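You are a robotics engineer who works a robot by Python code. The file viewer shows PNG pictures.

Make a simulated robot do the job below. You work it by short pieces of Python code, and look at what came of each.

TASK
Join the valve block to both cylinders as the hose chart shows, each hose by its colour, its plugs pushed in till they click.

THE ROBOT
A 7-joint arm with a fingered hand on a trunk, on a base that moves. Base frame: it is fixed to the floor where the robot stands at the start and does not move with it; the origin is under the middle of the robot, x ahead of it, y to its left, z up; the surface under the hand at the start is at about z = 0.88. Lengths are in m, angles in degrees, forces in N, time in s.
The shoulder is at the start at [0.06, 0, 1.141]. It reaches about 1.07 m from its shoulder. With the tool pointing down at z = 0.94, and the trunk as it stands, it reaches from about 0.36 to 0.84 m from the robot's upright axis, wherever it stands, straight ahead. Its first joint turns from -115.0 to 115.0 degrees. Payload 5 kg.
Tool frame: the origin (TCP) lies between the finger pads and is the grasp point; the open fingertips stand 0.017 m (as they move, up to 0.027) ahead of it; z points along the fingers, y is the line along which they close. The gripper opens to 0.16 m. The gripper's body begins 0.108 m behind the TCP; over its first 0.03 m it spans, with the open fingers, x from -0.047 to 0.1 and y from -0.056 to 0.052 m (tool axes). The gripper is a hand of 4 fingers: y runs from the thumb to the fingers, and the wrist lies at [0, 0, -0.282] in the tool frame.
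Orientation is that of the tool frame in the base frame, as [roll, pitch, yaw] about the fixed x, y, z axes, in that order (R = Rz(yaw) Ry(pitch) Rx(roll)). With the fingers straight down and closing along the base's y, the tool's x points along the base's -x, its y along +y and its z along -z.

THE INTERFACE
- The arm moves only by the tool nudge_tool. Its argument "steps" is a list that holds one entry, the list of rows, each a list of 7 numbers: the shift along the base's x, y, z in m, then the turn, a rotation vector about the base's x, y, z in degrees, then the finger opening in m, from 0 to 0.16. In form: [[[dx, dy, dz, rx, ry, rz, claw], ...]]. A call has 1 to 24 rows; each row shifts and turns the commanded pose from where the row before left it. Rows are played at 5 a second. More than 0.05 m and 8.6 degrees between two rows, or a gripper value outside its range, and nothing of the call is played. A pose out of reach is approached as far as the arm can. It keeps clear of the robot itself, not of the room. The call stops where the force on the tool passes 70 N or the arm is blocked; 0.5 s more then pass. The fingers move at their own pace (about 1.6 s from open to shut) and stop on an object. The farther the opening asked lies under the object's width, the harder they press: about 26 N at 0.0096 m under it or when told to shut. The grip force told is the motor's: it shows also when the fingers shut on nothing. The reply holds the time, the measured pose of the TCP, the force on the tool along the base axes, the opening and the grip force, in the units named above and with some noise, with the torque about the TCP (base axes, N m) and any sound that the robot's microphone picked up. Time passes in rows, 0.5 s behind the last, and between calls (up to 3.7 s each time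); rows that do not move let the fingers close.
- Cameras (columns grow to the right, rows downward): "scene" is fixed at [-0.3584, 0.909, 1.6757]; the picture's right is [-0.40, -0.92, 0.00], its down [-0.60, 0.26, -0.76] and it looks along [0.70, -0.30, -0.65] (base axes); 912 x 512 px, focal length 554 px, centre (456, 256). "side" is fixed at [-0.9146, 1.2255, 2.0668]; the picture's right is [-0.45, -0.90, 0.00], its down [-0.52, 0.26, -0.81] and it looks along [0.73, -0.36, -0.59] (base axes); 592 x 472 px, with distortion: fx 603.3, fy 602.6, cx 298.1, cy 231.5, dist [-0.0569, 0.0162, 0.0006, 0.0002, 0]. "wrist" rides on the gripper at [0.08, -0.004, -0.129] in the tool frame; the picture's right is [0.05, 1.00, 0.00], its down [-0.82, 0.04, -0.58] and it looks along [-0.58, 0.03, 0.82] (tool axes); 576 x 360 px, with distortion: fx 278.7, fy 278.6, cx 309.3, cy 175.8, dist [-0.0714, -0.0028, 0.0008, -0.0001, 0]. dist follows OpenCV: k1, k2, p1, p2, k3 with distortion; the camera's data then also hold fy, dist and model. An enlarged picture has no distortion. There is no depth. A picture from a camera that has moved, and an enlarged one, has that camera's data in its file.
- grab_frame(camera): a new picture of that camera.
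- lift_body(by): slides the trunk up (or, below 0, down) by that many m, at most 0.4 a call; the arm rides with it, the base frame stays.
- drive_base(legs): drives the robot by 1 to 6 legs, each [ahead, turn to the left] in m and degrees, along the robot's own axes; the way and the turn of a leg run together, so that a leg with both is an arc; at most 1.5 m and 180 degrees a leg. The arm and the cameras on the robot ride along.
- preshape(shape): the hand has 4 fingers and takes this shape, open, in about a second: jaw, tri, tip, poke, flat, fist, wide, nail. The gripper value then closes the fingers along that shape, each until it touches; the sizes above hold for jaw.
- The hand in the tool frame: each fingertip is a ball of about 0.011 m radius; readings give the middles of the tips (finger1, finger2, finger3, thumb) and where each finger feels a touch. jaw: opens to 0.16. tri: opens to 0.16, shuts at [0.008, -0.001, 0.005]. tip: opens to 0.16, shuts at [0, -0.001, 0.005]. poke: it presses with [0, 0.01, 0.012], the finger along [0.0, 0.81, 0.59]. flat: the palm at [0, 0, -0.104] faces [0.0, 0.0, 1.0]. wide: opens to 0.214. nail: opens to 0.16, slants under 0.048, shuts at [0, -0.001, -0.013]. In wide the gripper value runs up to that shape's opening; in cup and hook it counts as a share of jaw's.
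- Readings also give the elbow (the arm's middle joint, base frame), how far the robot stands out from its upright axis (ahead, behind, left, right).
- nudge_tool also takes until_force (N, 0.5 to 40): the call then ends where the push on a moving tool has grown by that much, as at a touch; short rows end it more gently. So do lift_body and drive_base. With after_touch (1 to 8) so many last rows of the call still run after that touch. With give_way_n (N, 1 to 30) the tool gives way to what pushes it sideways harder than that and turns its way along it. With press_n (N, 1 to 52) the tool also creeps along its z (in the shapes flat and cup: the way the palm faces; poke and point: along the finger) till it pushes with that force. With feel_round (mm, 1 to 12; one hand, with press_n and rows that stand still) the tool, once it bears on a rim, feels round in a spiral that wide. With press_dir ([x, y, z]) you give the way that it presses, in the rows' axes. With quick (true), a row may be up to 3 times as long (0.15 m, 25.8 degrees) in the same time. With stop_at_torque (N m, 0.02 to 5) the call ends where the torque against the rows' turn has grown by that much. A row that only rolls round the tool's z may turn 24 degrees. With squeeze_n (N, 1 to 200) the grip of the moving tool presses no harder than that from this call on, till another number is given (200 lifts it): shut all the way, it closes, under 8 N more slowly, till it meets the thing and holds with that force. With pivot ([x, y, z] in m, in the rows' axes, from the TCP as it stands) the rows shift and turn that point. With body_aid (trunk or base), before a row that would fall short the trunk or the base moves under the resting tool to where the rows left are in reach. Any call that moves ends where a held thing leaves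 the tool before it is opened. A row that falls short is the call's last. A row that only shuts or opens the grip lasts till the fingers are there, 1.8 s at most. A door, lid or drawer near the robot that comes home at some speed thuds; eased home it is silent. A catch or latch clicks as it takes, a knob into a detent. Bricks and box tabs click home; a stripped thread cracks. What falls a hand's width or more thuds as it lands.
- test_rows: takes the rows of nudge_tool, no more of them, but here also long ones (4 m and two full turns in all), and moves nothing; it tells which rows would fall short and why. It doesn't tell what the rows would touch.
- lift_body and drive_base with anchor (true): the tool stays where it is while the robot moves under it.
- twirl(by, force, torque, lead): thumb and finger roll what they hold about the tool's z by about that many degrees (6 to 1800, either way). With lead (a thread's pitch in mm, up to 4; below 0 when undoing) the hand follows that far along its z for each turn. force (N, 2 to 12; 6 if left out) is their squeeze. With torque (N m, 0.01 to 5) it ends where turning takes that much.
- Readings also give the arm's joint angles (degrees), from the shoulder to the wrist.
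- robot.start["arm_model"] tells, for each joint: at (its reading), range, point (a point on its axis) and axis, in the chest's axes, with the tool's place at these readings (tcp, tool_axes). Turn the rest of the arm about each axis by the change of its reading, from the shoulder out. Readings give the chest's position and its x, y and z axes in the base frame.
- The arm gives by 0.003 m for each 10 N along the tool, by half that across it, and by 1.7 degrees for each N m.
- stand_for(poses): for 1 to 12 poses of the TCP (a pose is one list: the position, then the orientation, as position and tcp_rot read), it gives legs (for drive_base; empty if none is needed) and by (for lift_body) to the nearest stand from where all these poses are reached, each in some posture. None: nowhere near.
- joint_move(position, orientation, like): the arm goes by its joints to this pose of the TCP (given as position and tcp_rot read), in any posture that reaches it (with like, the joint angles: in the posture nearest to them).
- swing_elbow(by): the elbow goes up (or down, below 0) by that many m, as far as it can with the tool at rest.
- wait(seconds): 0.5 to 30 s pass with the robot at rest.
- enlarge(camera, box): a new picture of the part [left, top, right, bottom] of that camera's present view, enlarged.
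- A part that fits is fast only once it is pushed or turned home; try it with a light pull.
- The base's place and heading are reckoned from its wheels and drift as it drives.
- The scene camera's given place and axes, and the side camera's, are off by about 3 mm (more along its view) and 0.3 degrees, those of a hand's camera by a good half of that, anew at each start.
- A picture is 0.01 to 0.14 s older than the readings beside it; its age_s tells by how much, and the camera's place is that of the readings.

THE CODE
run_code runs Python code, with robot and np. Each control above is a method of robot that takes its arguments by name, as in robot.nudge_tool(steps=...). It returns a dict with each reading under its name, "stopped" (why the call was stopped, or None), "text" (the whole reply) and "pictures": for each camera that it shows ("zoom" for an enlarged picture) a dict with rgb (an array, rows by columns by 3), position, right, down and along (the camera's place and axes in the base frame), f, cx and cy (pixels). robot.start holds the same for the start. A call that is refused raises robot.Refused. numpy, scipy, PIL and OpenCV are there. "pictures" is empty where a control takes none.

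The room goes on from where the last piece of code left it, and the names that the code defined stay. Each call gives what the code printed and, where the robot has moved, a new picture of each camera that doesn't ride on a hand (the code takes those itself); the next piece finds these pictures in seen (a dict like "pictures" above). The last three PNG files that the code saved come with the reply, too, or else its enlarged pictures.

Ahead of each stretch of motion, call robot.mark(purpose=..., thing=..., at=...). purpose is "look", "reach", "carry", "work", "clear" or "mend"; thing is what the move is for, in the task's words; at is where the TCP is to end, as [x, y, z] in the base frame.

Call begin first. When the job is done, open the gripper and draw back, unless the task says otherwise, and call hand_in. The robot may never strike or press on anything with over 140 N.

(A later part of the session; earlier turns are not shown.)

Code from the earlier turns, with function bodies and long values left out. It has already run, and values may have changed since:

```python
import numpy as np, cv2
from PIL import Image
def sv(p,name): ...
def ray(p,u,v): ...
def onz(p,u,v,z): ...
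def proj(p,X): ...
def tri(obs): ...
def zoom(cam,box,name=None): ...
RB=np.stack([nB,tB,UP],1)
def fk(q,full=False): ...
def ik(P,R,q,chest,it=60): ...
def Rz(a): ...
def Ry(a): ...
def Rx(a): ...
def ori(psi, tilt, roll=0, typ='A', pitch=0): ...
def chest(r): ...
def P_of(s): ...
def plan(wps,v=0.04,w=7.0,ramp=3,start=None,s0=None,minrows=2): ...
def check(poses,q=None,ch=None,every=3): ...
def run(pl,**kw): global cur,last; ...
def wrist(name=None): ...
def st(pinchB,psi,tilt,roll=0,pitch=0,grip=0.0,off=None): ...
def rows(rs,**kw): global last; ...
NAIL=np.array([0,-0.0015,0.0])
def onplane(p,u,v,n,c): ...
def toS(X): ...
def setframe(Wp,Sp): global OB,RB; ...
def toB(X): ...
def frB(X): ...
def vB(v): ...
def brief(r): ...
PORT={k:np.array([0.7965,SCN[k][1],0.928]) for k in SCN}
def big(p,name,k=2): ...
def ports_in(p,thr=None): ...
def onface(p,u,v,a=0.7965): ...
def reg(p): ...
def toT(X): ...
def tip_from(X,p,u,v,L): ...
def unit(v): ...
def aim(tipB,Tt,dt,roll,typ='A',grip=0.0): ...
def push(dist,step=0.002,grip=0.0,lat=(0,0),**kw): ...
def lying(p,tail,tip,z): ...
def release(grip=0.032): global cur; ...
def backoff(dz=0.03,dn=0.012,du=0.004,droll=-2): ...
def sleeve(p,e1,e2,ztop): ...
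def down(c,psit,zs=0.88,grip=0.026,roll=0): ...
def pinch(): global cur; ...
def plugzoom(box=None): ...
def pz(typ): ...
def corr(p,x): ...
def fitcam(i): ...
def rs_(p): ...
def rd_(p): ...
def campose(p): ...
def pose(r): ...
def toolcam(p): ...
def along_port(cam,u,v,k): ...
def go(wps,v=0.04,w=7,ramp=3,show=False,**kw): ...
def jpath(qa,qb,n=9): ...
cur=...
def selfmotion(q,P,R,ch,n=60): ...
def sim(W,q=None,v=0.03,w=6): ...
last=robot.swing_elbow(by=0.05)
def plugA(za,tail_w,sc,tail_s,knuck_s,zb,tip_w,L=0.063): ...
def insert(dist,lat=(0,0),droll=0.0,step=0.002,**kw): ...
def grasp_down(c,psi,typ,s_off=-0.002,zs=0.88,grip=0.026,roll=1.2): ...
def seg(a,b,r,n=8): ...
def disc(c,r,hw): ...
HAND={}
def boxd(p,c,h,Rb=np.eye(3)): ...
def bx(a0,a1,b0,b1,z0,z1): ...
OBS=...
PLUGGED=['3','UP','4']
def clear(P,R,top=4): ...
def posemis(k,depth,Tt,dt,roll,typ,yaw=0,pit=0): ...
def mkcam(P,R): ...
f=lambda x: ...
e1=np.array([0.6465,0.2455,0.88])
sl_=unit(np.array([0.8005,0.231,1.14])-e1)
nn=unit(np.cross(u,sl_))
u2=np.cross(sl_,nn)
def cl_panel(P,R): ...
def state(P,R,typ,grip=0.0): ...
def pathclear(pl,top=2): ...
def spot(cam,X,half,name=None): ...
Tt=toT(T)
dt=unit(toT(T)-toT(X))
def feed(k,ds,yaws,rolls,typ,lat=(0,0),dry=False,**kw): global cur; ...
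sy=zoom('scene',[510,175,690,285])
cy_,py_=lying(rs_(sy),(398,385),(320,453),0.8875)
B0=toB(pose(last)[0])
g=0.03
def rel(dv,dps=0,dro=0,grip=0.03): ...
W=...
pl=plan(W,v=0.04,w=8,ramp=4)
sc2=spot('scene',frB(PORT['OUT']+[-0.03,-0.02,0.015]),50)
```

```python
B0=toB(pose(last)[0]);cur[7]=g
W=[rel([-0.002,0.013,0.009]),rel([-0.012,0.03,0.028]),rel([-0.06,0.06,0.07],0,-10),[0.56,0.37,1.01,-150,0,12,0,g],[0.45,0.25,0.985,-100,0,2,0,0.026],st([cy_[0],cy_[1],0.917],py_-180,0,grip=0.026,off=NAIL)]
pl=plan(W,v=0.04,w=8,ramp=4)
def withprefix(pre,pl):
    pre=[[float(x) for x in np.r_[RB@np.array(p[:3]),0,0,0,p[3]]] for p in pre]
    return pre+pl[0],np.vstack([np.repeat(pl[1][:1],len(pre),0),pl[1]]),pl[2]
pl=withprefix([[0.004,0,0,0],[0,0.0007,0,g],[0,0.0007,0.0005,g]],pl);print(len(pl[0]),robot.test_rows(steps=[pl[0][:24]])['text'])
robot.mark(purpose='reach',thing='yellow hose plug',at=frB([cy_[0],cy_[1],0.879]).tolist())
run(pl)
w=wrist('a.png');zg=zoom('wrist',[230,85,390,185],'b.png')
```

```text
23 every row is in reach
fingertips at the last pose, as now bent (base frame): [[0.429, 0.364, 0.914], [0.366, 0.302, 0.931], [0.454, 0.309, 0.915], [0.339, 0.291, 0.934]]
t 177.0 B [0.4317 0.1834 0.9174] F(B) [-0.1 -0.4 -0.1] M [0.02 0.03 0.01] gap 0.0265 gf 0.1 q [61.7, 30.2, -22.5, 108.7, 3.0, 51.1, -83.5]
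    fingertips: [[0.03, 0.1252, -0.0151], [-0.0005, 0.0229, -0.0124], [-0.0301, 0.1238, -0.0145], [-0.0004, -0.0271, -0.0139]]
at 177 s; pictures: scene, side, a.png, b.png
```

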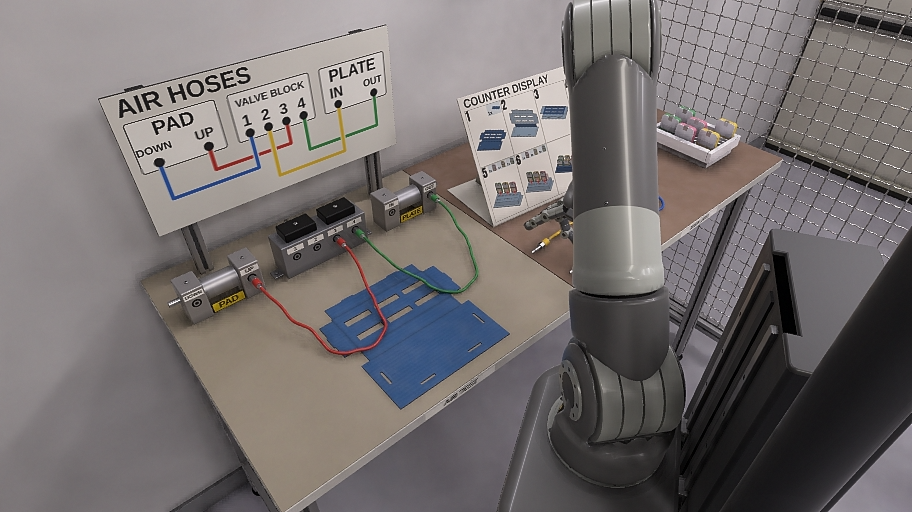

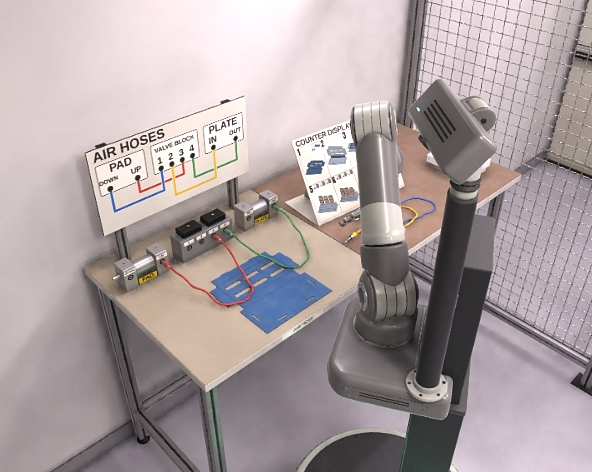

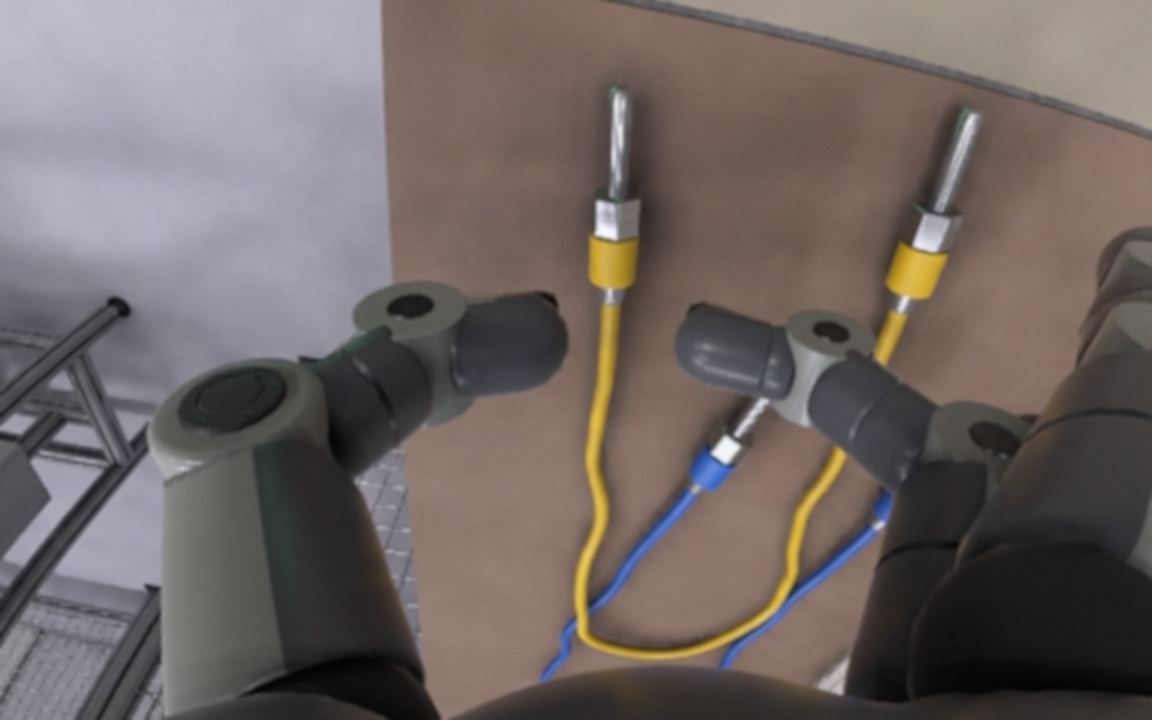

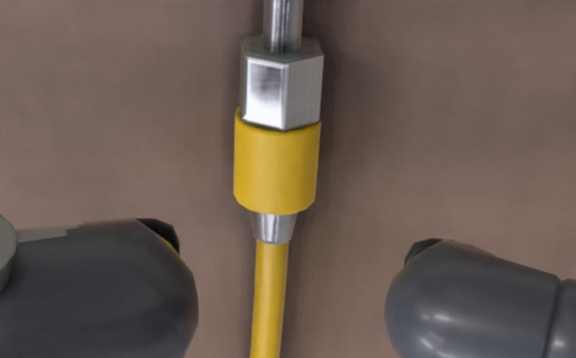

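```python
for nm,x in(('f1',0.03),('f3',-0.03)): HAND[nm]=np.vstack([HAND[nm],[[x,0.095,0.004,0.0115]]])
OBS['panel']=(e1+[0,-0.005,0]+sl_*0.151-u2*0.207+nn*0.0015,np.array([0.0015,0.207,0.151]),np.stack([nn,u2,sl_],1))
for k,rolls,extra in(('2',(44,47,50,53),[]),('IN',(34,37,40,43),['2']),('1',(34,37,40,43,46),['2','IN'])):
    sv_=list(PLUGGED);PLUGGED+=extra
    for sh in(0.050,0.053):
        for ro in rolls: print(k,sh,ro,clear(*posemis(k,0.0305,np.array([sh,-0.0015,-0.010]),[1,0,0],ro,'B'),4))
    PLUGGED[:]=sv_
print('DOWN A',clear(*posemis('DOWN',0.03,np.array([-0.049,-0.001,-0.01]),[-1,0,0],0,'A'),4),clear(*posemis('DOWN',0.03,np.array([-0.049,-0.001,-0.01]),[-1,0,0],10,'A'),4))
print('DOWN B',clear(*posemis('DOWN',0.03,np.array([0.049,-0.001,-0.01]),[1,0,0],38,'B'),4))
```

```text
2 0.05 44 [(-4.2, 'f1', 'c2'), (2.0, 'th', 'VB'), (7.0, 'f2', 'VB'), (13.4, 'palm', 'UP')]
2 0.05 47 [(-0.4, 'f1', 'c2'), (2.0, 'th', 'VB'), (7.0, 'f2', 'VB'), (7.3, 'palm', 'UP')]
2 0.05 50 [(1.3, 'palm', 'UP'), (2.0, 'th', 'VB'), (3.4, 'f1', 'c2'), (7.0, 'f2', 'VB')]
2 0.05 53 [(-4.5, 'palm', 'UP'), (2.0, 'th', 'VB'), (7.0, 'f2', 'VB'), (7.1, 'f1', 'c2')]
2 0.053 44 [(-2.5, 'f1', 'c2'), (5.0, 'th', 'VB'), (10.0, 'f2', 'VB'), (14.2, 'f1', 'VB')]
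2 0.053 47 [(0.8, 'f1', 'c2'), (5.0, 'th', 'VB'), (8.2, 'palm', 'UP'), (10.0, 'f2', 'VB')]
2 0.053 50 [(2.4, 'palm', 'UP'), (4.3, 'f1', 'c2'), (5.0, 'th', 'VB'), (10.0, 'f2', 'VB')]
2 0.053 53 [(-3.2, 'palm', 'UP'), (5.0, 'th', 'VB'), (7.8, 'f1', 'c2'), (10.0, 'f2', 'VB')]
IN 0.05 34 [(-0.4, 'f1', 'OUT'), (1.9, 'th', 'plug4'), (2.0, 'th', 'VB'), (6.6, 'f1', 'barrel')]
IN 0.05 37 [(1.0, 'th', 'plug4'), (2.0, 'th', 'VB'), (4.2, 'f1', 'OUT'), (6.2, 'palm', 'c2')]
IN 0.05 40 [(0.1, 'th', 'plug4'), (2.0, 'th', 'VB'), (2.6, 'palm', 'c2'), (6.9, 'th', 'IN')]
IN 0.05 43 [(-0.8, 'palm', 'c2'), (-0.8, 'th', 'plug4'), (2.0, 'th', 'VB'), (6.5, 'th', 'IN')]
IN 0.053 34 [(-0.4, 'f1', 'OUT'), (1.9, 'th', 'plug4'), (5.0, 'th', 'VB'), (6.6, 'f1', 'barrel')]
IN 0.053 37 [(1.0, 'th', 'plug4'), (4.2, 'f1', 'OUT'), (5.0, 'th', 'VB'), (8.2, 'palm', 'c2')]
IN 0.053 40 [(0.1, 'th', 'plug4'), (4.8, 'palm', 'c2'), (5.0, 'th', 'VB'), (8.9, 'f1', 'OUT')]
IN 0.053 43 [(-0.8, 'th', 'plug4'), (1.6, 'palm', 'c2'), (5.0, 'th', 'VB'), (9.1, 'palm', 'VB')]
1 0.05 34 [(-8.5, 'f1', 'c2'), (-0.4, 'f1', 'VB'), (2.0, 'th', 'plugUP'), (2.0, 'th', 'UP')]
1 0.05 37 [(-8.5, 'f1', 'c2'), (1.1, 'th', 'plugUP'), (2.0, 'th', 'UP'), (4.1, 'f1', 'VB')]
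1 0.05 40 [(-7.5, 'f1', 'c2'), (0.1, 'th', 'plugUP'), (2.0, 'th', 'UP'), (5.4, 'th', 'VB')]
1 0.05 43 [(-3.5, 'f1', 'c2'), (-0.8, 'th', 'plugUP'), (2.0, 'th', 'UP'), (5.4, 'th', 'VB')]
1 0.05 46 [(-2.5, 'th', 'plugUP'), (1.3, 'f1', 'c2'), (2.0, 'th', 'UP'), (3.2, 'palm', 'UP')]
1 0.053 34 [(-5.5, 'f1', 'c2'), (-0.4, 'f1', 'VB'), (2.0, 'th', 'plugUP'), (5.0, 'th', 'UP')]
1 0.053 37 [(-5.5, 'f1', 'c2'), (1.1, 'th', 'plugUP'), (4.1, 'f1', 'VB'), (5.0, 'th', 'UP')]
1 0.053 40 [(-5.0, 'f1', 'c2'), (0.1, 'th', 'plugUP'), (5.0, 'th', 'UP'), (8.0, 'f1', 'c1')]
1 0.053 43 [(-2.0, 'f1', 'c2'), (-0.8, 'th', 'plugUP'), (5.0, 'th', 'UP'), (8.4, 'th', 'VB')]
1 0.053 46 [(-2.5, 'th', 'plugUP'), (2.3, 'f1', 'c2'), (4.2, 'palm', 'UP'), (5.0, 'th', 'UP')]
DOWN A [(8.0, 'th', 'DOWN'), (9.9, 'f2', 'DOWN'), (10.9, 'th', 'barrel2'), (19.3, 'th', 'UP')] [(7.7, 'th', 'barrel2'), (8.0, 'th', 'DOWN'), (8.6, 'th', 'UP'), (8.6, 'f2', 'DOWN')]
DOWN B [(5.5, 'f1', 'UP'), (6.5, 'f2', 'DOWN'), (6.5, 'th', 'DOWN'), (12.3, 'f1', 'barrel2')]
at 177 s; pictures: none, as the robot has not moved
```

```python
c=sleeve(zg,(281,131),(274,214),0.895)
c_,psi=lying(w,(611/2,301/2),(620/2,96/2),0.8875)
grasp_down(c,psi,'B',s_off=-0.003)
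zz=zoom('wrist',[230,120,390,220],'a.png')
ch=chest(last)
TtB=np.array([0.052,-0.0015,-0.010])
s2=aim(PORT['2']+[-0.026,0,0.001],TtB,[1,0,-0.03],48.5,'B')
for am in(0.535,0.56):
    W=[[0.445,0.21,0.99,-86,0,0,0,0],[0.50,0.33,1.15,-115,0,0,0,0],[am,0.52,1.23,-160,0,0,0,0],[am+0.01,0.68,1.20,-180,0,0,0,0],[0.615,0.65,1.02,-180,0,18,0,0],s2]
    Q,n=sim(W,v=0.04,w=7);print(n);print(np.round(Q[::2]) if Q is not None else None)
```

```text
sleeve len 0.01564182681598527 [0.43   0.1878 0.895 ]
sleeve [0.4297 0.1875 0.8875] psi 97.1 len 0.0634
rows 4
t 178.2 B [0.4326 0.1852 0.8819] F(B) [ 0.4 -0.  -0.3] M [-0.02 -0.   -0.01] gap 0.0265 gf 0.1 q [63.4, 33.4, -20.4, 109.8, 6.9, 45.7, -84.2]
    fingertips: [[0.03, 0.1252, -0.0151], [-0.0005, 0.0229, -0.0124], [-0.0301, 0.1238, -0.0145], [-0.0004, -0.0271, -0.0139]]
   residual [-0.0008 -0.0002  0.    ]
t 179.6 B [0.4338 0.1853 0.8772] F(B) [-0.3 -0.4  2.9] M [-0.03  0.06  0.01] gap 0.0266 gf 0.1 q [63.5, 33.9, -20.2, 109.8, 7.2, 45.1, -84.1]
    mean force: [-0.47, -0.24, 0.56]
    fingertips: [[0.03, 0.1252, -0.0151], [-0.0005, 0.0229, -0.0124], [-0.0301, 0.1238, -0.0145], [-0.0004, -0.0271, -0.0139]]
    touch: [-, -, -, [0.0005, -0.026, -0.0024]]
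    mean F(B) [-0.52 -0.09  0.56]
31
[[ 63.  33. -21. 110.   6.  47. -84.]
 [ 58.  26. -24. 109.  -1.  56. -80.]
 [ 52.  19. -27. 107.  -8.  66. -73.]
 [ 45.  14. -29. 105. -14.  75. -58.]
 [ 38.   9. -28. 102. -20.  83. -40.]
 [ 32.   5. -27. 100. -24.  90. -20.]
 [ 27.   3. -24.  98. -28.  95.  -1.]
 [ 22.   1. -21.  97. -30.  98.  19.]
 [ 17.   1. -16.  97. -30.  99.  42.]
 [ 12.   2. -11.  98. -29.  97.  62.]
 [  9.   5.  -9. 100. -27.  90.  76.]
 [  8.  12.  -9. 102. -29.  80.  83.]
 [  6.  22. -10. 101. -34.  73.  92.]
 [  2.  35. -13.  94. -43.  74.  99.]
 [ -2.  50. -17.  81. -51.  82. 100.]
 [ -3.  57. -20.  73. -55.  87.  98.]]
30
[[ 63.  33. -21. 110.   6.  47. -84.]
 [ 58.  26. -24. 109.  -1.  56. -80.]
 [ 52.  19. -27. 107.  -8.  66. -72.]
 [ 44.  13. -29. 105. -15.  76. -57.]
 [ 37.   8. -28. 102. -20.  84. -37.]
 [ 31.   6. -26.  99. -24.  91. -17.]
 [ 26.   5. -24.  95. -27.  96.   2.]
 [ 21.   5. -21.  93. -29.  99.  23.]
 [ 15.   5. -17.  93. -29.  99.  45.]
 [  9.   6. -14.  93. -28.  97.  65.]
 [  6.  10. -12.  97. -26.  88.  76.]
 [  5.  17. -13. 101. -29.  77.  85.]
 [  1.  27. -14.  99. -35.  72.  94.]
 [ -2.  42. -18.  89. -44.  76.  99.]
 [ -4.  55. -22.  76. -51.  85.  98.]]
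at 180 s; pictures: scene, side, a.png
```

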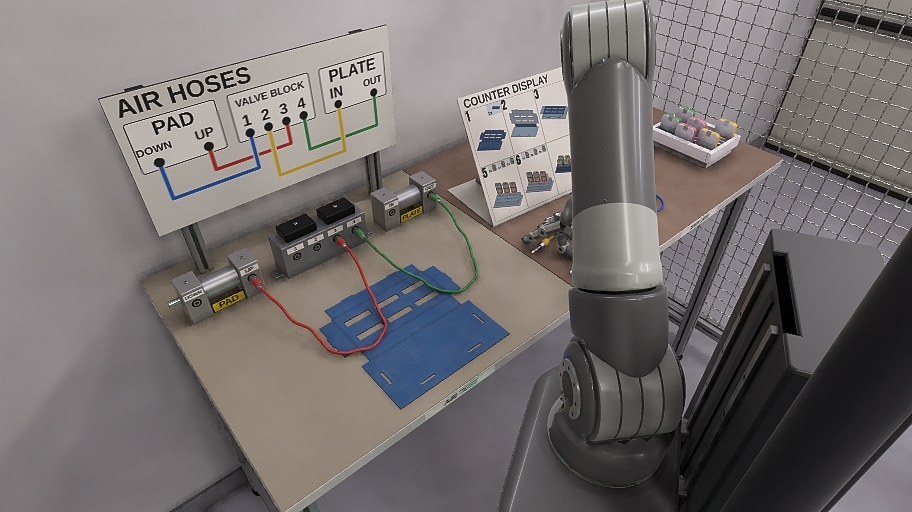

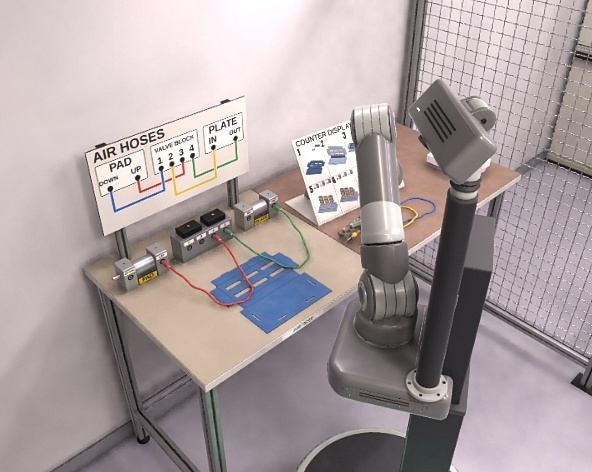

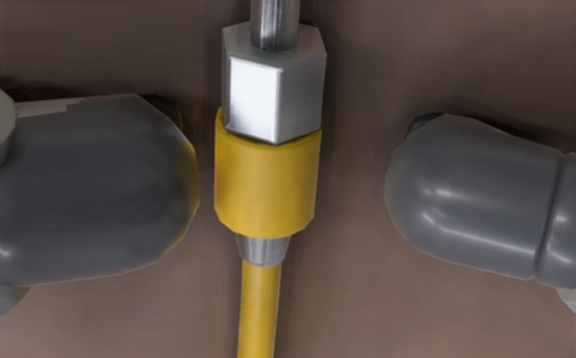

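```python
def pinch(dx=0,dy=0,grip=0.026):
    global cur
    P,R=pose(last);d=R[:,0]*dx+R[:,1]*dy;d[2]=0
    pre=[list(d)+[0,0,0,grip]] if np.linalg.norm(d)>0 else []
    rows(pre+[[0,0,0,0,0,0,0]]*3,press_n=3,squeeze_n=5);cur[7]=0
pinch(-0.003,-0.0025)
robot.mark(purpose='carry',thing='yellow hose plug to valve port 2',at=frB(s2[:3]).tolist())
rows([[0,0,0.008,0,0,0,0]]*3,squeeze_n=9)
assert 0.004<last['finger_gap']<0.013
zz=zoom('wrist',[230,120,390,220],'a.png')
go([[0.445,0.21,0.995,-87,0,0,0,0],[0.495,0.33,1.15,-120,0,0,0,0],[0.54,0.52,1.23,-165,0,0,0,0],[0.55,0.68,1.20,-180,0,0,0,0]],v=0.04,w=7.5,squeeze_n=20)
```

```text
t 181.3 B [0.4327 0.1828 0.8777] F(B) [ 2.6 -0.7  4.4] M [ 0.07 -0.36  0.  ] gap 0.01 gf 5.1 q [64.2, 33.8, -20.0, 109.7, 7.5, 45.0, -84.9]
    mean force: [0.22, 0.33, 3.1]
    fingertips: [[0.0294, 0.1168, -0.0074], [0.0008, 0.0135, -0.0123], [-0.0307, 0.1155, -0.0082], [0.0003, -0.0193, -0.015]]
    touch: [[0.0299, 0.1173, 0.0011], [0.001, 0.0048, -0.0104], [-0.0305, 0.1156, 0.0012], [-0.0001, -0.0084, -0.011]]
    mean F(B) [0.31 0.25 3.1 ]
t 182.5 B [0.4313 0.1819 0.9012] F(B) [ 0.3  0.  -0.1] M [ 0.01 -0.03  0.  ] gap 0.0079 gf 9.5 q [63.3, 31.7, -21.1, 109.1, 4.9, 48.7, -84.6]
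    fingertips: [[0.03, 0.0972, 0.003], [-0.0005, 0.0132, -0.0101], [-0.0297, 0.0956, 0.0046], [0.0, -0.0186, -0.0145]]
    touch: [[0.0244, 0.0923, 0.0087], [0.0004, 0.005, -0.0099], -, [0.0003, -0.0094, -0.011]]
rows 20
t 187.3 B [0.5525 0.681  1.2003] F(B) [ 0.6  0.5 -0.1] M [ 0.   -0.06  0.  ] gap 0.0062 gf 20.4 q [9.0, 4.6, -9.0, 96.9, -27.4, 94.0, 73.7]
    fingertips: [[0.0299, 0.0948, 0.0038], [-0.0005, 0.013, -0.0118], [-0.0304, 0.0949, 0.0047], [-0.0005, -0.0165, -0.0134]]
    touch: [-, [0.0002, 0.0056, -0.009], -, [0.0, -0.0081, -0.0107]]
at 187 s; pictures: scene, side, a.png
```

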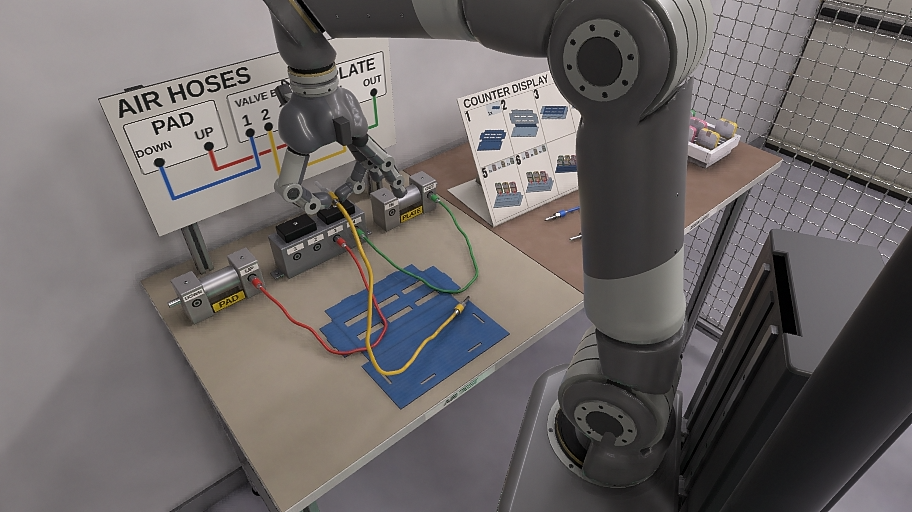

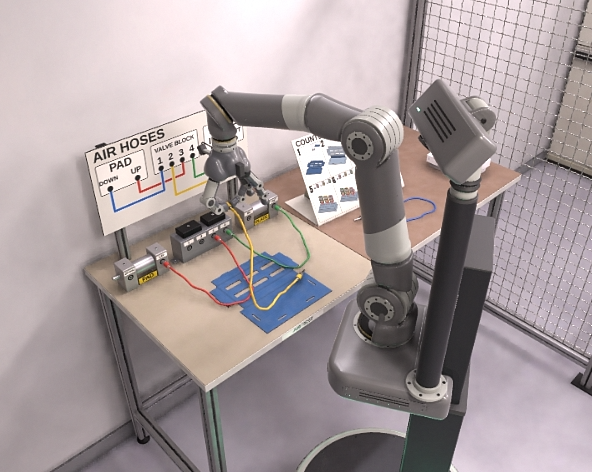

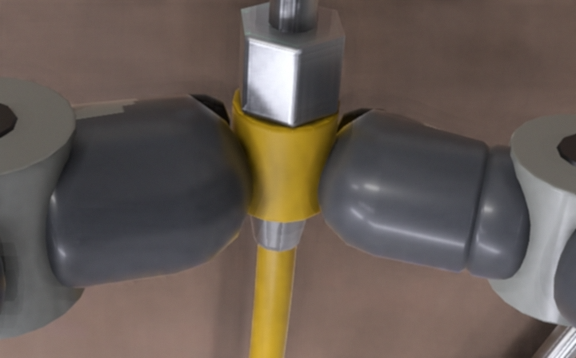

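```python
go([[0.555,0.69,1.10,-180,0,4,0,0],[0.585,0.68,1.01,-180,0,16,0,0],[0.66,0.635,0.962,-180,0,38,0,0],s2],v=0.03,w=6,show=True)
P,R=pose(last)
p1=zoom('wrist',[192,55,432,205]);big(p1,'a.png');sc=spot('scene',P+R@[0.025,0,-0.01],32,'b.png');sd=spot('side',P+R@[0.025,0,-0.01],20,'c.png')
```

```text
0 [0.553 0.683 1.191] [  9.   5.  -9.  98. -26.  92.  75.]  elb [0.17 0.6  1.52] wr [0.55 0.68 1.47]
4 [0.557 0.69  1.083] [  7.  11.  -8. 107. -25.  75.  87.]  elb [0.2  0.62 1.51] wr [0.56 0.71 1.36]
8 [0.608 0.667 0.99 ] [  0.  28. -11. 101. -39.  72. 101.]  elb [0.29 0.68 1.46] wr [0.61 0.78 1.25]
12 [0.695 0.619 0.94 ] [ -3.  51. -18.  81. -54.  84. 101.]  elb [0.38 0.75 1.36] wr [0.7  0.82 1.14]
14 [0.718 0.609 0.925] [ -2.  57. -19.  73. -55.  88.  98.]  elb [0.4  0.75 1.32] wr [0.73 0.82 1.11]
rows 15
t 190.8 B [0.7165 0.6087 0.9231] F(B) [-0.2  0.6  0.1] M [-0.02  0.04 -0.02] gap 0.0061 gf 20.0 q [-2.8, 57.1, -19.6, 73.6, -55.0, 87.6, 98.5]
    fingertips: [[0.03, 0.0949, 0.005], [-0.0005, 0.013, -0.0118], [-0.0304, 0.0949, 0.0047], [-0.0005, -0.0165, -0.0134]]
    touch: [-, [-0.0001, 0.0071, -0.0103], -, [0.0004, -0.0081, -0.0099]]
at 191 s; pictures: scene, side, a.png, b.png, c.png
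```

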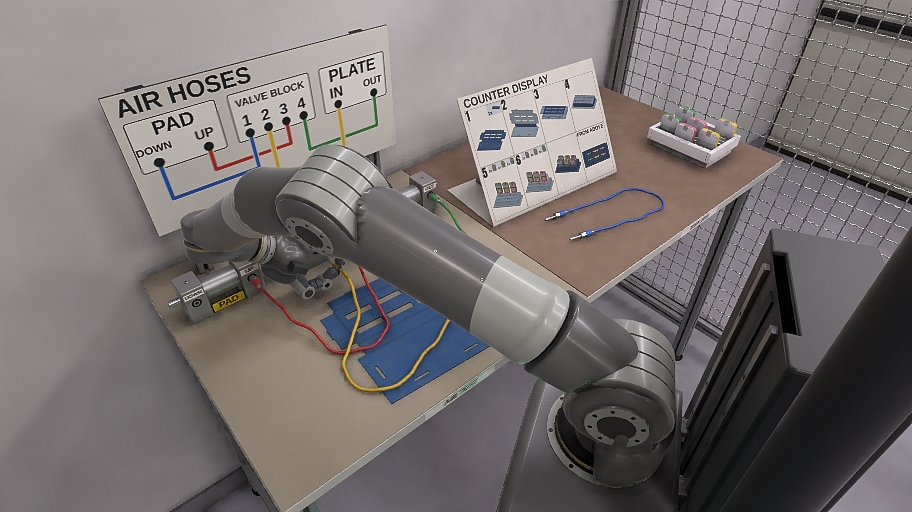

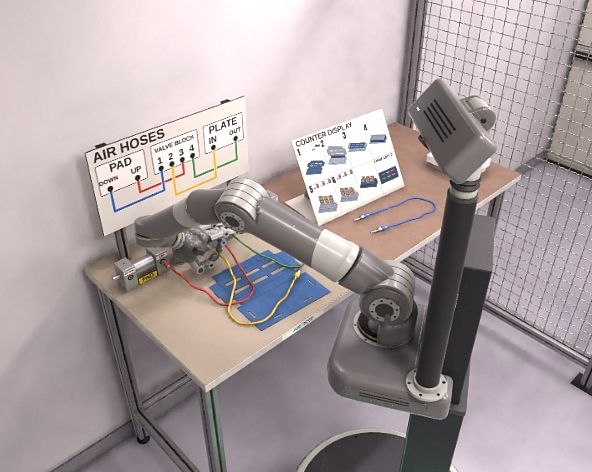

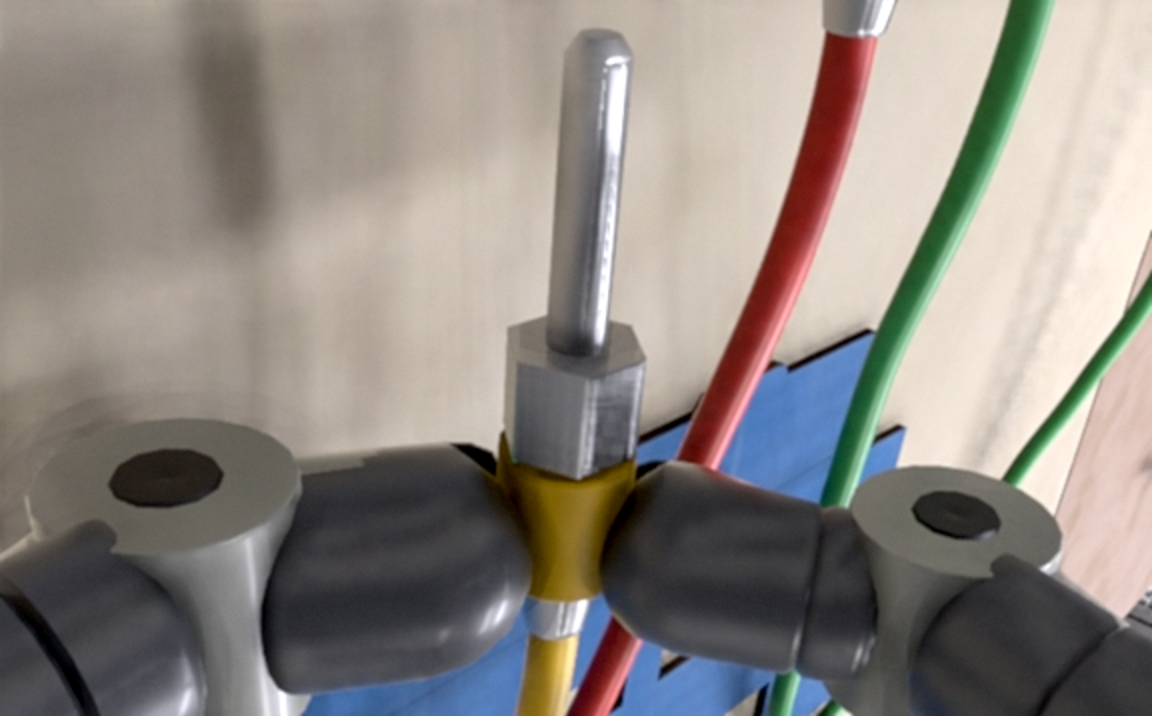

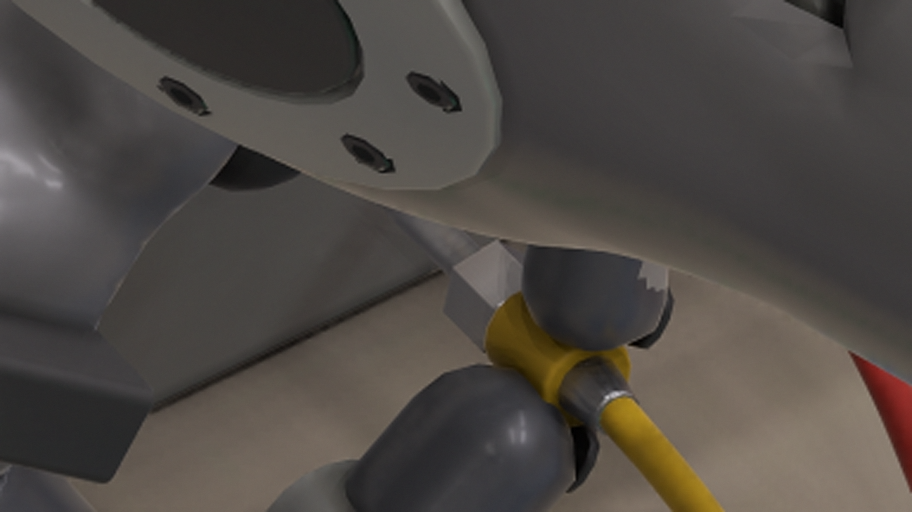

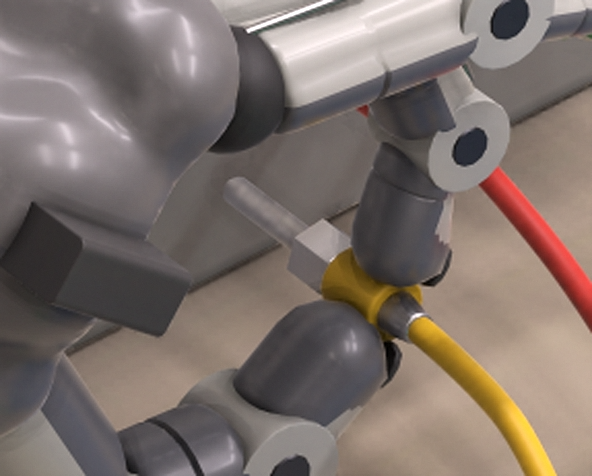

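```python
def plugB(p1,tip_w,tail_w,cam,tip_s,tail_s,kn_w=None,kn_s=None):
    P,R=pose(last);h=lambda x:np.array(x)/2
    T,e=tri([(p1,*h(tip_w)),(cam,*tip_s)]);X,e2_=tri([(p1,*h(tail_w)),(cam,*tail_s)])
    print('tip',toT(T),'tail',toT(X),np.round([e[0],e2_[0]],4),'len',np.linalg.norm(T-X).round(4),'dir',unit(toT(T)-toT(X)))
    if kn_w is not None:
        K=onplane(toolcam(p1),*h(kn_w),[1,0,0],0.0131);K=P+R@(K*[-1,1,1]);o,d=ray(cam,*kn_s);print('hand offset',vB(o+d*((K-o)@d)-K))
    return toT(T),unit(toT(T)-toT(X))
Tt,dt=plugB(p1,(599,56),(554,620),sd,(238,191),(418,326),(956,515),(470,147))
for ro in(47,48.5,50):print(ro,clear(*posemis('2',0.0305,Tt,dt,ro,'B'),4))
s=aim(PORT['2']-[0.005,0,0],Tt,dt,49,'B');print(s,cur)
robot.mark(purpose='work',thing='yellow hose plug into valve port 2',at=frB(s[:3]+[0.034,0,0]).tolist())
go([s],v=0.009,w=2.5,ramp=2)
P,R=pose(last);print('tip',toB(P+R@Tt),vB(R@dt),PORT['2'])
def mouth(cam,k,half,name='a.png'):
    P,R=pose(last);p=spot(cam,frB(PORT[k]+[-0.012,0,0]),half);im=p['rgb'].astype(float);lo,hi=np.percentile(im,[0.5,99.5]);im=(np.clip((im-lo)/(hi-lo),0,1)**0.8*255).astype(np.uint8)
    kk=2 if cam=='side' else 1;im=cv2.resize(im,None,fx=kk,fy=kk,interpolation=cv2.INTER_CUBIC);Image.fromarray(im).save(name)
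    dep=toB(P+R@Tt)[0]-0.7965
    print('port px',proj(p,frB(PORT[k]))*kk,'ideal tip px',proj(p,frB(PORT[k]+[dep,0,0]))*kk,'model tip px',proj(p,P+R@Tt)*kk,'px/mm b,z',(proj(p,frB(PORT[k]+[0,0.001,0]))-proj(p,frB(PORT[k])))*kk,(proj(p,frB(PORT[k]+[0,0,0.001]))-proj(p,frB(PORT[k])))*kk);return p
m=mouth('side','2',18)
```

```text
tip [ 0.0512  0.0002 -0.0074] tail [-0.0128 -0.0003 -0.0064] [0.001  0.0005] len 0.064 dir [ 0.9998  0.0076 -0.0161]
hand offset [-0.0009 -0.0009 -0.0003]
47 [(0.6, 'f1', 'c2'), (2.7, 'th', 'VB'), (6.5, 'palm', 'UP'), (7.7, 'f2', 'VB')]
48.5 [(2.4, 'f1', 'c2'), (2.7, 'th', 'VB'), (3.3, 'palm', 'UP'), (7.7, 'f2', 'VB')]
50 [(0.2, 'palm', 'UP'), (2.7, 'th', 'VB'), (4.2, 'f1', 'c2'), (7.7, 'f2', 'VB')]
[   0.7402    0.6114    0.9245 -180.4119    0.       49.0034    0.9364
    0.    ] [   0.7182    0.6092    0.9252 -181.2871    0.       48.5128    1.1385
    0.    ]
rows 4
t 192.4 B [0.7407 0.6111 0.9269] F(B) [-0.4 -0.5 -0.5] M [ 0.03 -0.02  0.02] gap 0.0057 gf 19.4 q [-2.0, 59.4, -20.1, 68.7, -55.5, 89.1, 95.8]
    fingertips: [[0.03, 0.0949, 0.005], [-0.0005, 0.013, -0.0118], [-0.0304, 0.0949, 0.0047], [-0.0005, -0.0165, -0.0134]]
    touch: [-, [0.0001, 0.0067, -0.0095], -, [-0.0007, -0.0078, -0.0104]]
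tip [0.7919 0.6162 0.9313] [1.     0.0005 0.0042] [0.7965 0.6165 0.9287]
port px [524.1177 449.2111] ideal tip px [550.5405 468.7656] model tip px [550.9195 447.1567] px/mm b,z [-7.9745  3.9982] [-0.9024 -7.8127]
at 193 s; pictures: scene, side, a.png
```

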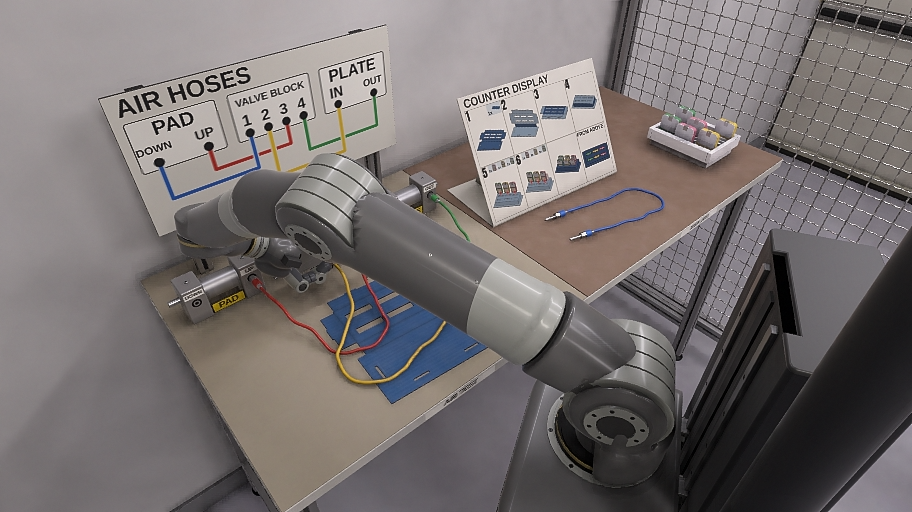

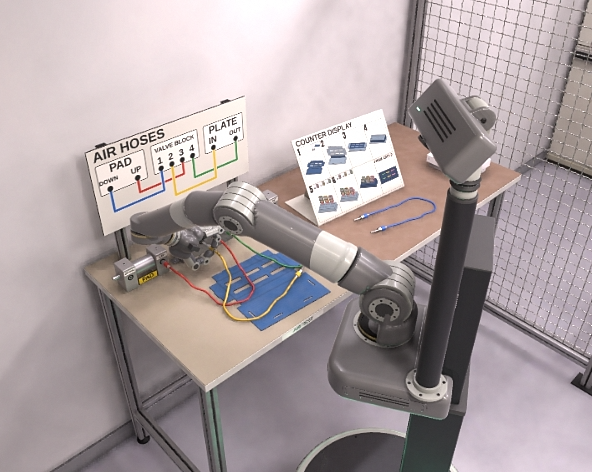

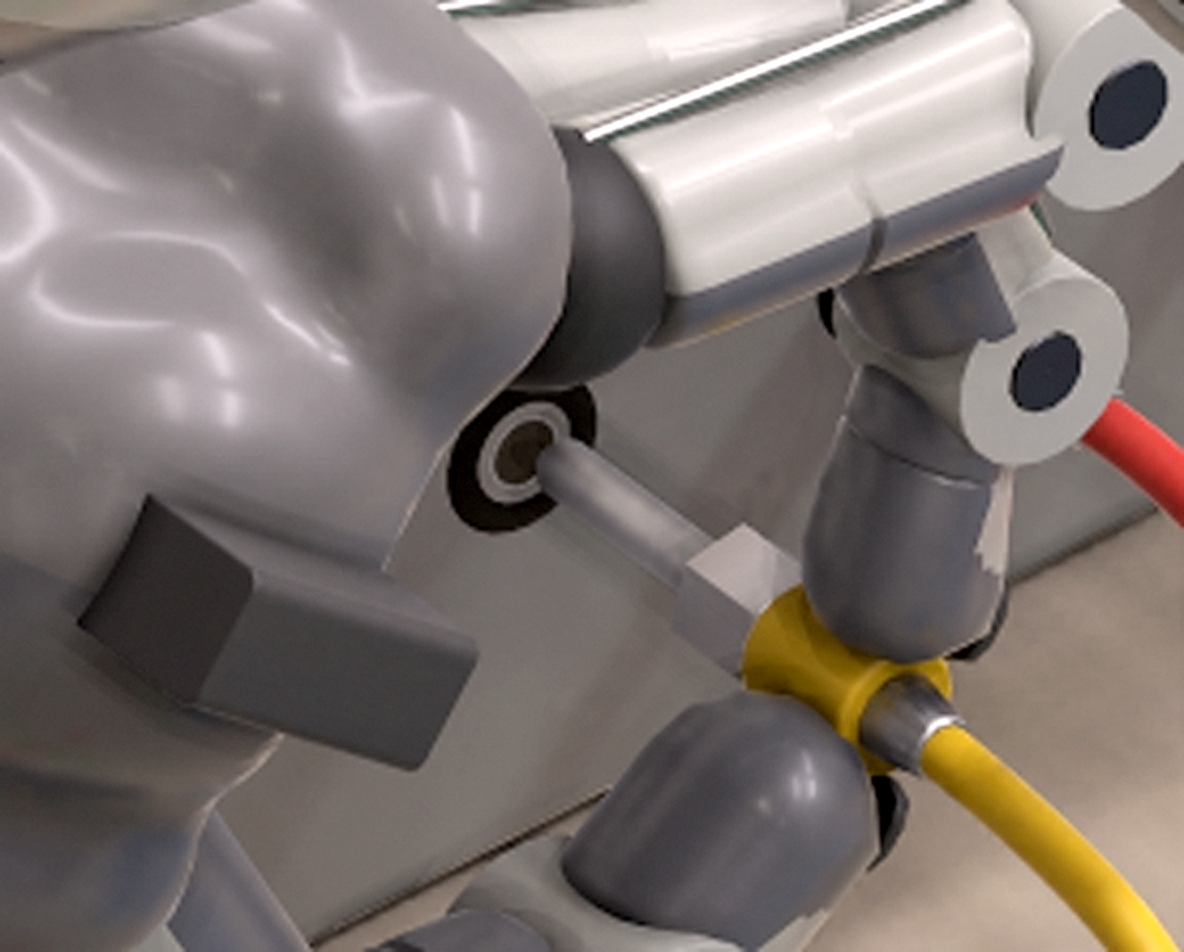

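```python
insert(0.041,lat=(0.0002,-0.0018),until_force=19)
m=mouth('side','2',22)
```

```text
t 197.3 B [0.7767 0.6107 0.9242] F(B) [-9.4 -0.7 -0.7] M [-0.03 -0.07  0.07] gap 0.0057 gf 19.8 q [0.5, 65.7, -21.0, 56.3, -55.7, 94.6, 89.2]
    fingertips: [[0.0302, 0.0956, 0.0039], [-0.0005, 0.013, -0.0118], [-0.0304, 0.0949, 0.0047], [-0.0005, -0.0165, -0.0134]]
    touch: [[0.0296, 0.0878, 0.0105], [0.0, 0.0058, -0.0089], -, [0.0, -0.0079, -0.0104]]
    heard: snap
    tip [0.828  0.6157 0.9286]
port px [532.6902 452.3957] ideal tip px [375.9189 336.3752] model tip px [381.8115 334.0338] px/mm b,z [-6.9607  3.4899] [-0.7877 -6.8194]
at 197 s; pictures: scene, side, a.png
```

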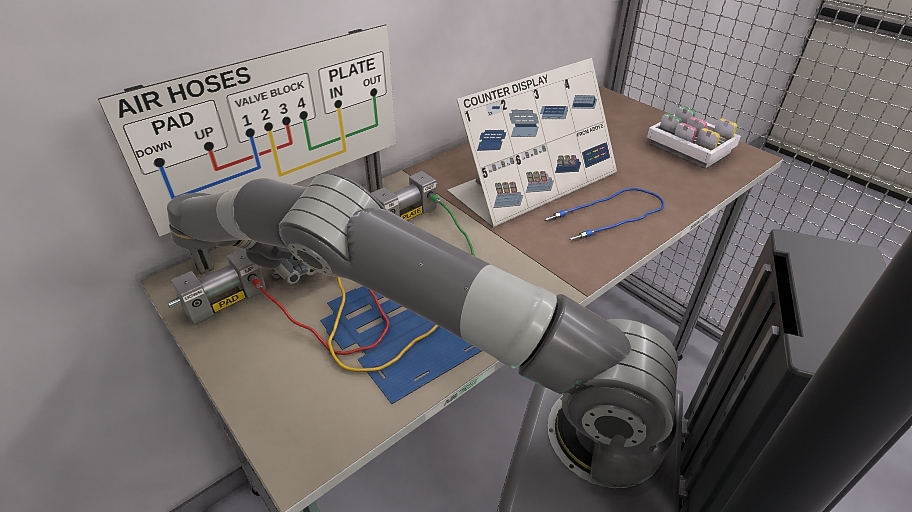

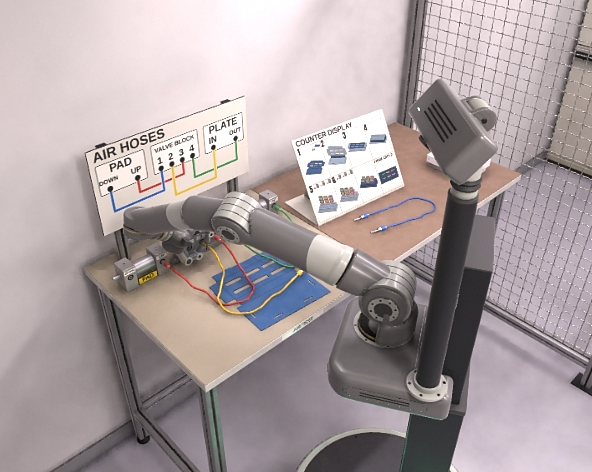

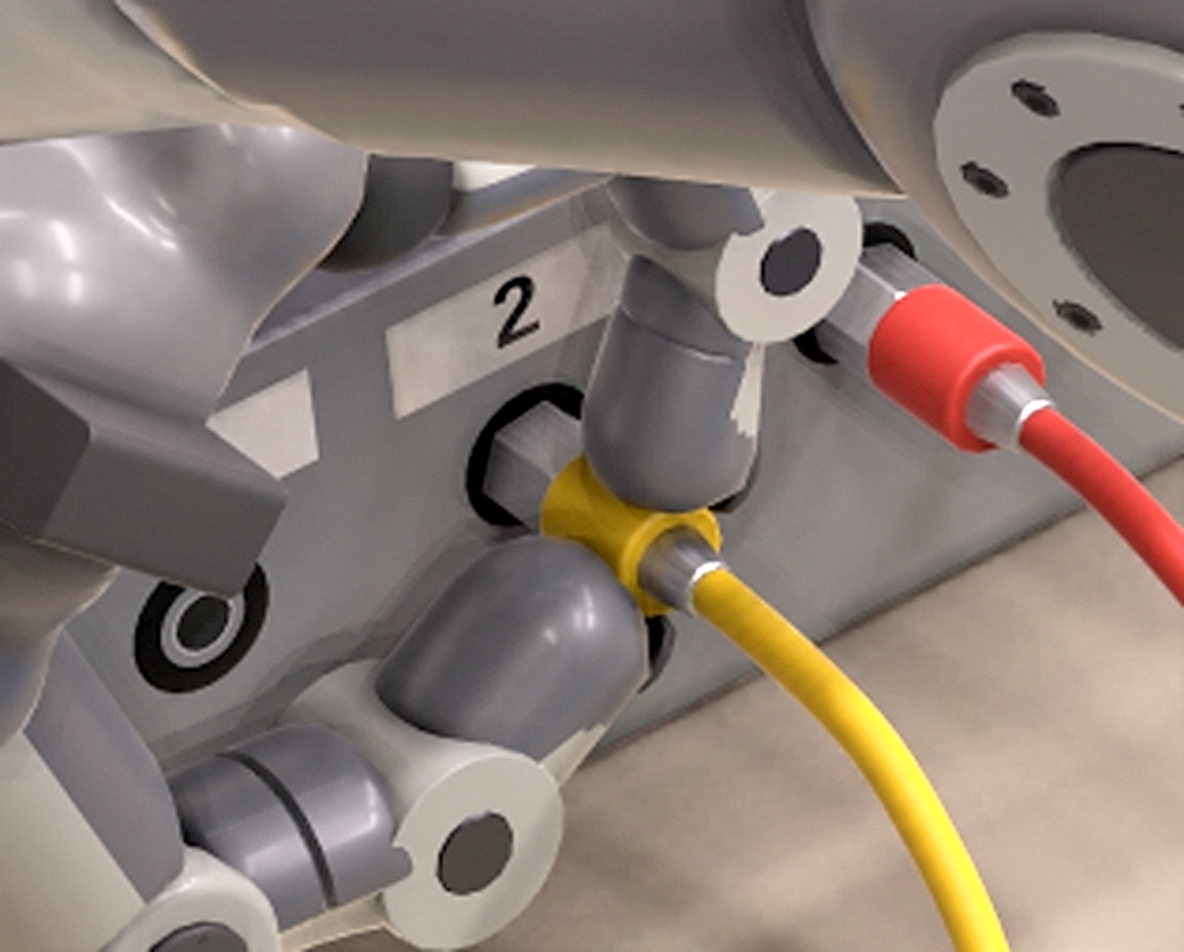

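```python
robot.mark(purpose='work',thing='yellow hose plug in valve port 2',at=frB(cur[:3]-[0.007,0,0]).tolist())
r=push(-0.007,step=0.002)
print(r['text'])
```

```text
t 198.4 B [0.7748 0.611  0.9241] F(B) [ 6.4 -1.7  0.2] M [-0.04  0.03 -0.06] gap 0.0057 gf 20.1 q [0.2, 65.1, -21.0, 57.5, -55.6, 93.8, 89.9]
    fingertips: [[0.0302, 0.0956, 0.0039], [-0.0005, 0.013, -0.0118], [-0.0304, 0.0949, 0.0047], [-0.0005, -0.0165, -0.0134]]
    touch: [[0.0306, 0.0877, 0.0107], [-0.0001, 0.006, -0.0093], -, [-0.0003, -0.0081, -0.0096]]
    tip [0.826  0.6162 0.9284]
clock: 198.4
position: [0.5545, 0.8077, 0.9249]
tcp_rot: [130.9, 0.7, 17.2]
ft_force: [6.6, 0.3, 0.2]
moment: [-0.05, 0.02, -0.06]
finger_gap: 0.0057
finger_force: 20.1
shape: nail
fingertips: [[0.0302, 0.0956, 0.0039], [-0.0005, 0.013, -0.0118], [-0.0304, 0.0949, 0.0047], [-0.0005, -0.0165, -0.0134]]
touch: [[0.0306, 0.0877, 0.0107], [-0.0001, 0.006, -0.0093], -, [-0.0003, -0.0081, -0.0096]]
joint angles: [0.2, 65.1, -21.0, 57.5, -55.6, 93.8, 89.9]
elbow: [0.1751, 0.8354, 1.2689]
joints allow a turn about the tool's z of: [140.0, -260.0]
trunk travel left (down, up): [-0.749, 0.241]
robot x, y, heading: [-0.1255, 0.5342, 47.5]
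stands out: [0.833, 0.302, 0.345, 0.401]
chest position: [-0.1221, 0.5303, 1.141]
chest axes: [[0.675, 0.7378, -0.0006], [-0.7378, 0.675, 0.0004], [0.0007, 0.0001, 1.0]]
at 198 s; pictures: scene, side
```

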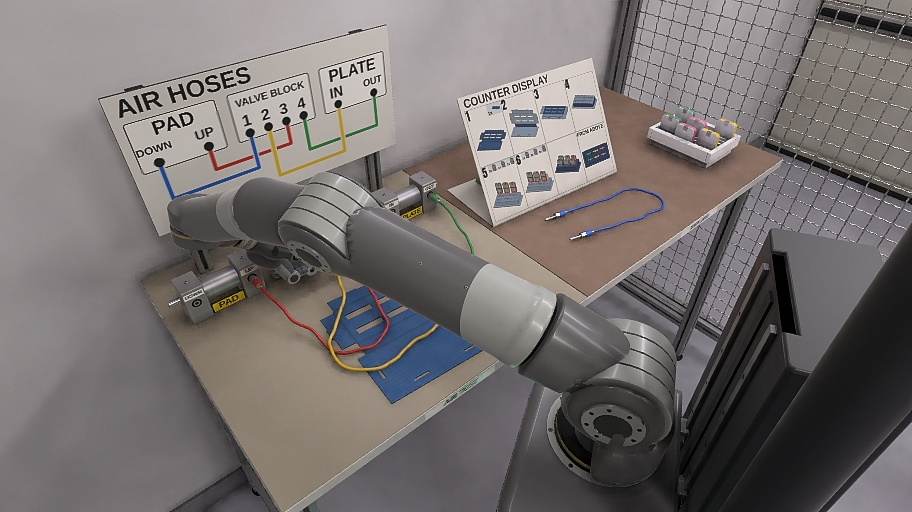

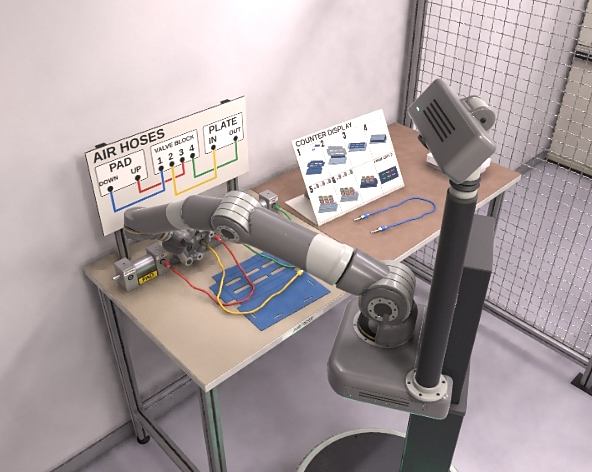

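```python
PLUGGED.append('2')
import inspect
z=spot('side',frB([0.49,0.46,0.888]),30,'y2s.png')
print(z['f'],z['cx'],z['cy'],z['rgb'].shape)
w=wrist('w.png')
```

```text
5942.2 237.7 -191.4 (476, 592, 3)
at 198 s; pictures: y2s.png, w.png
```

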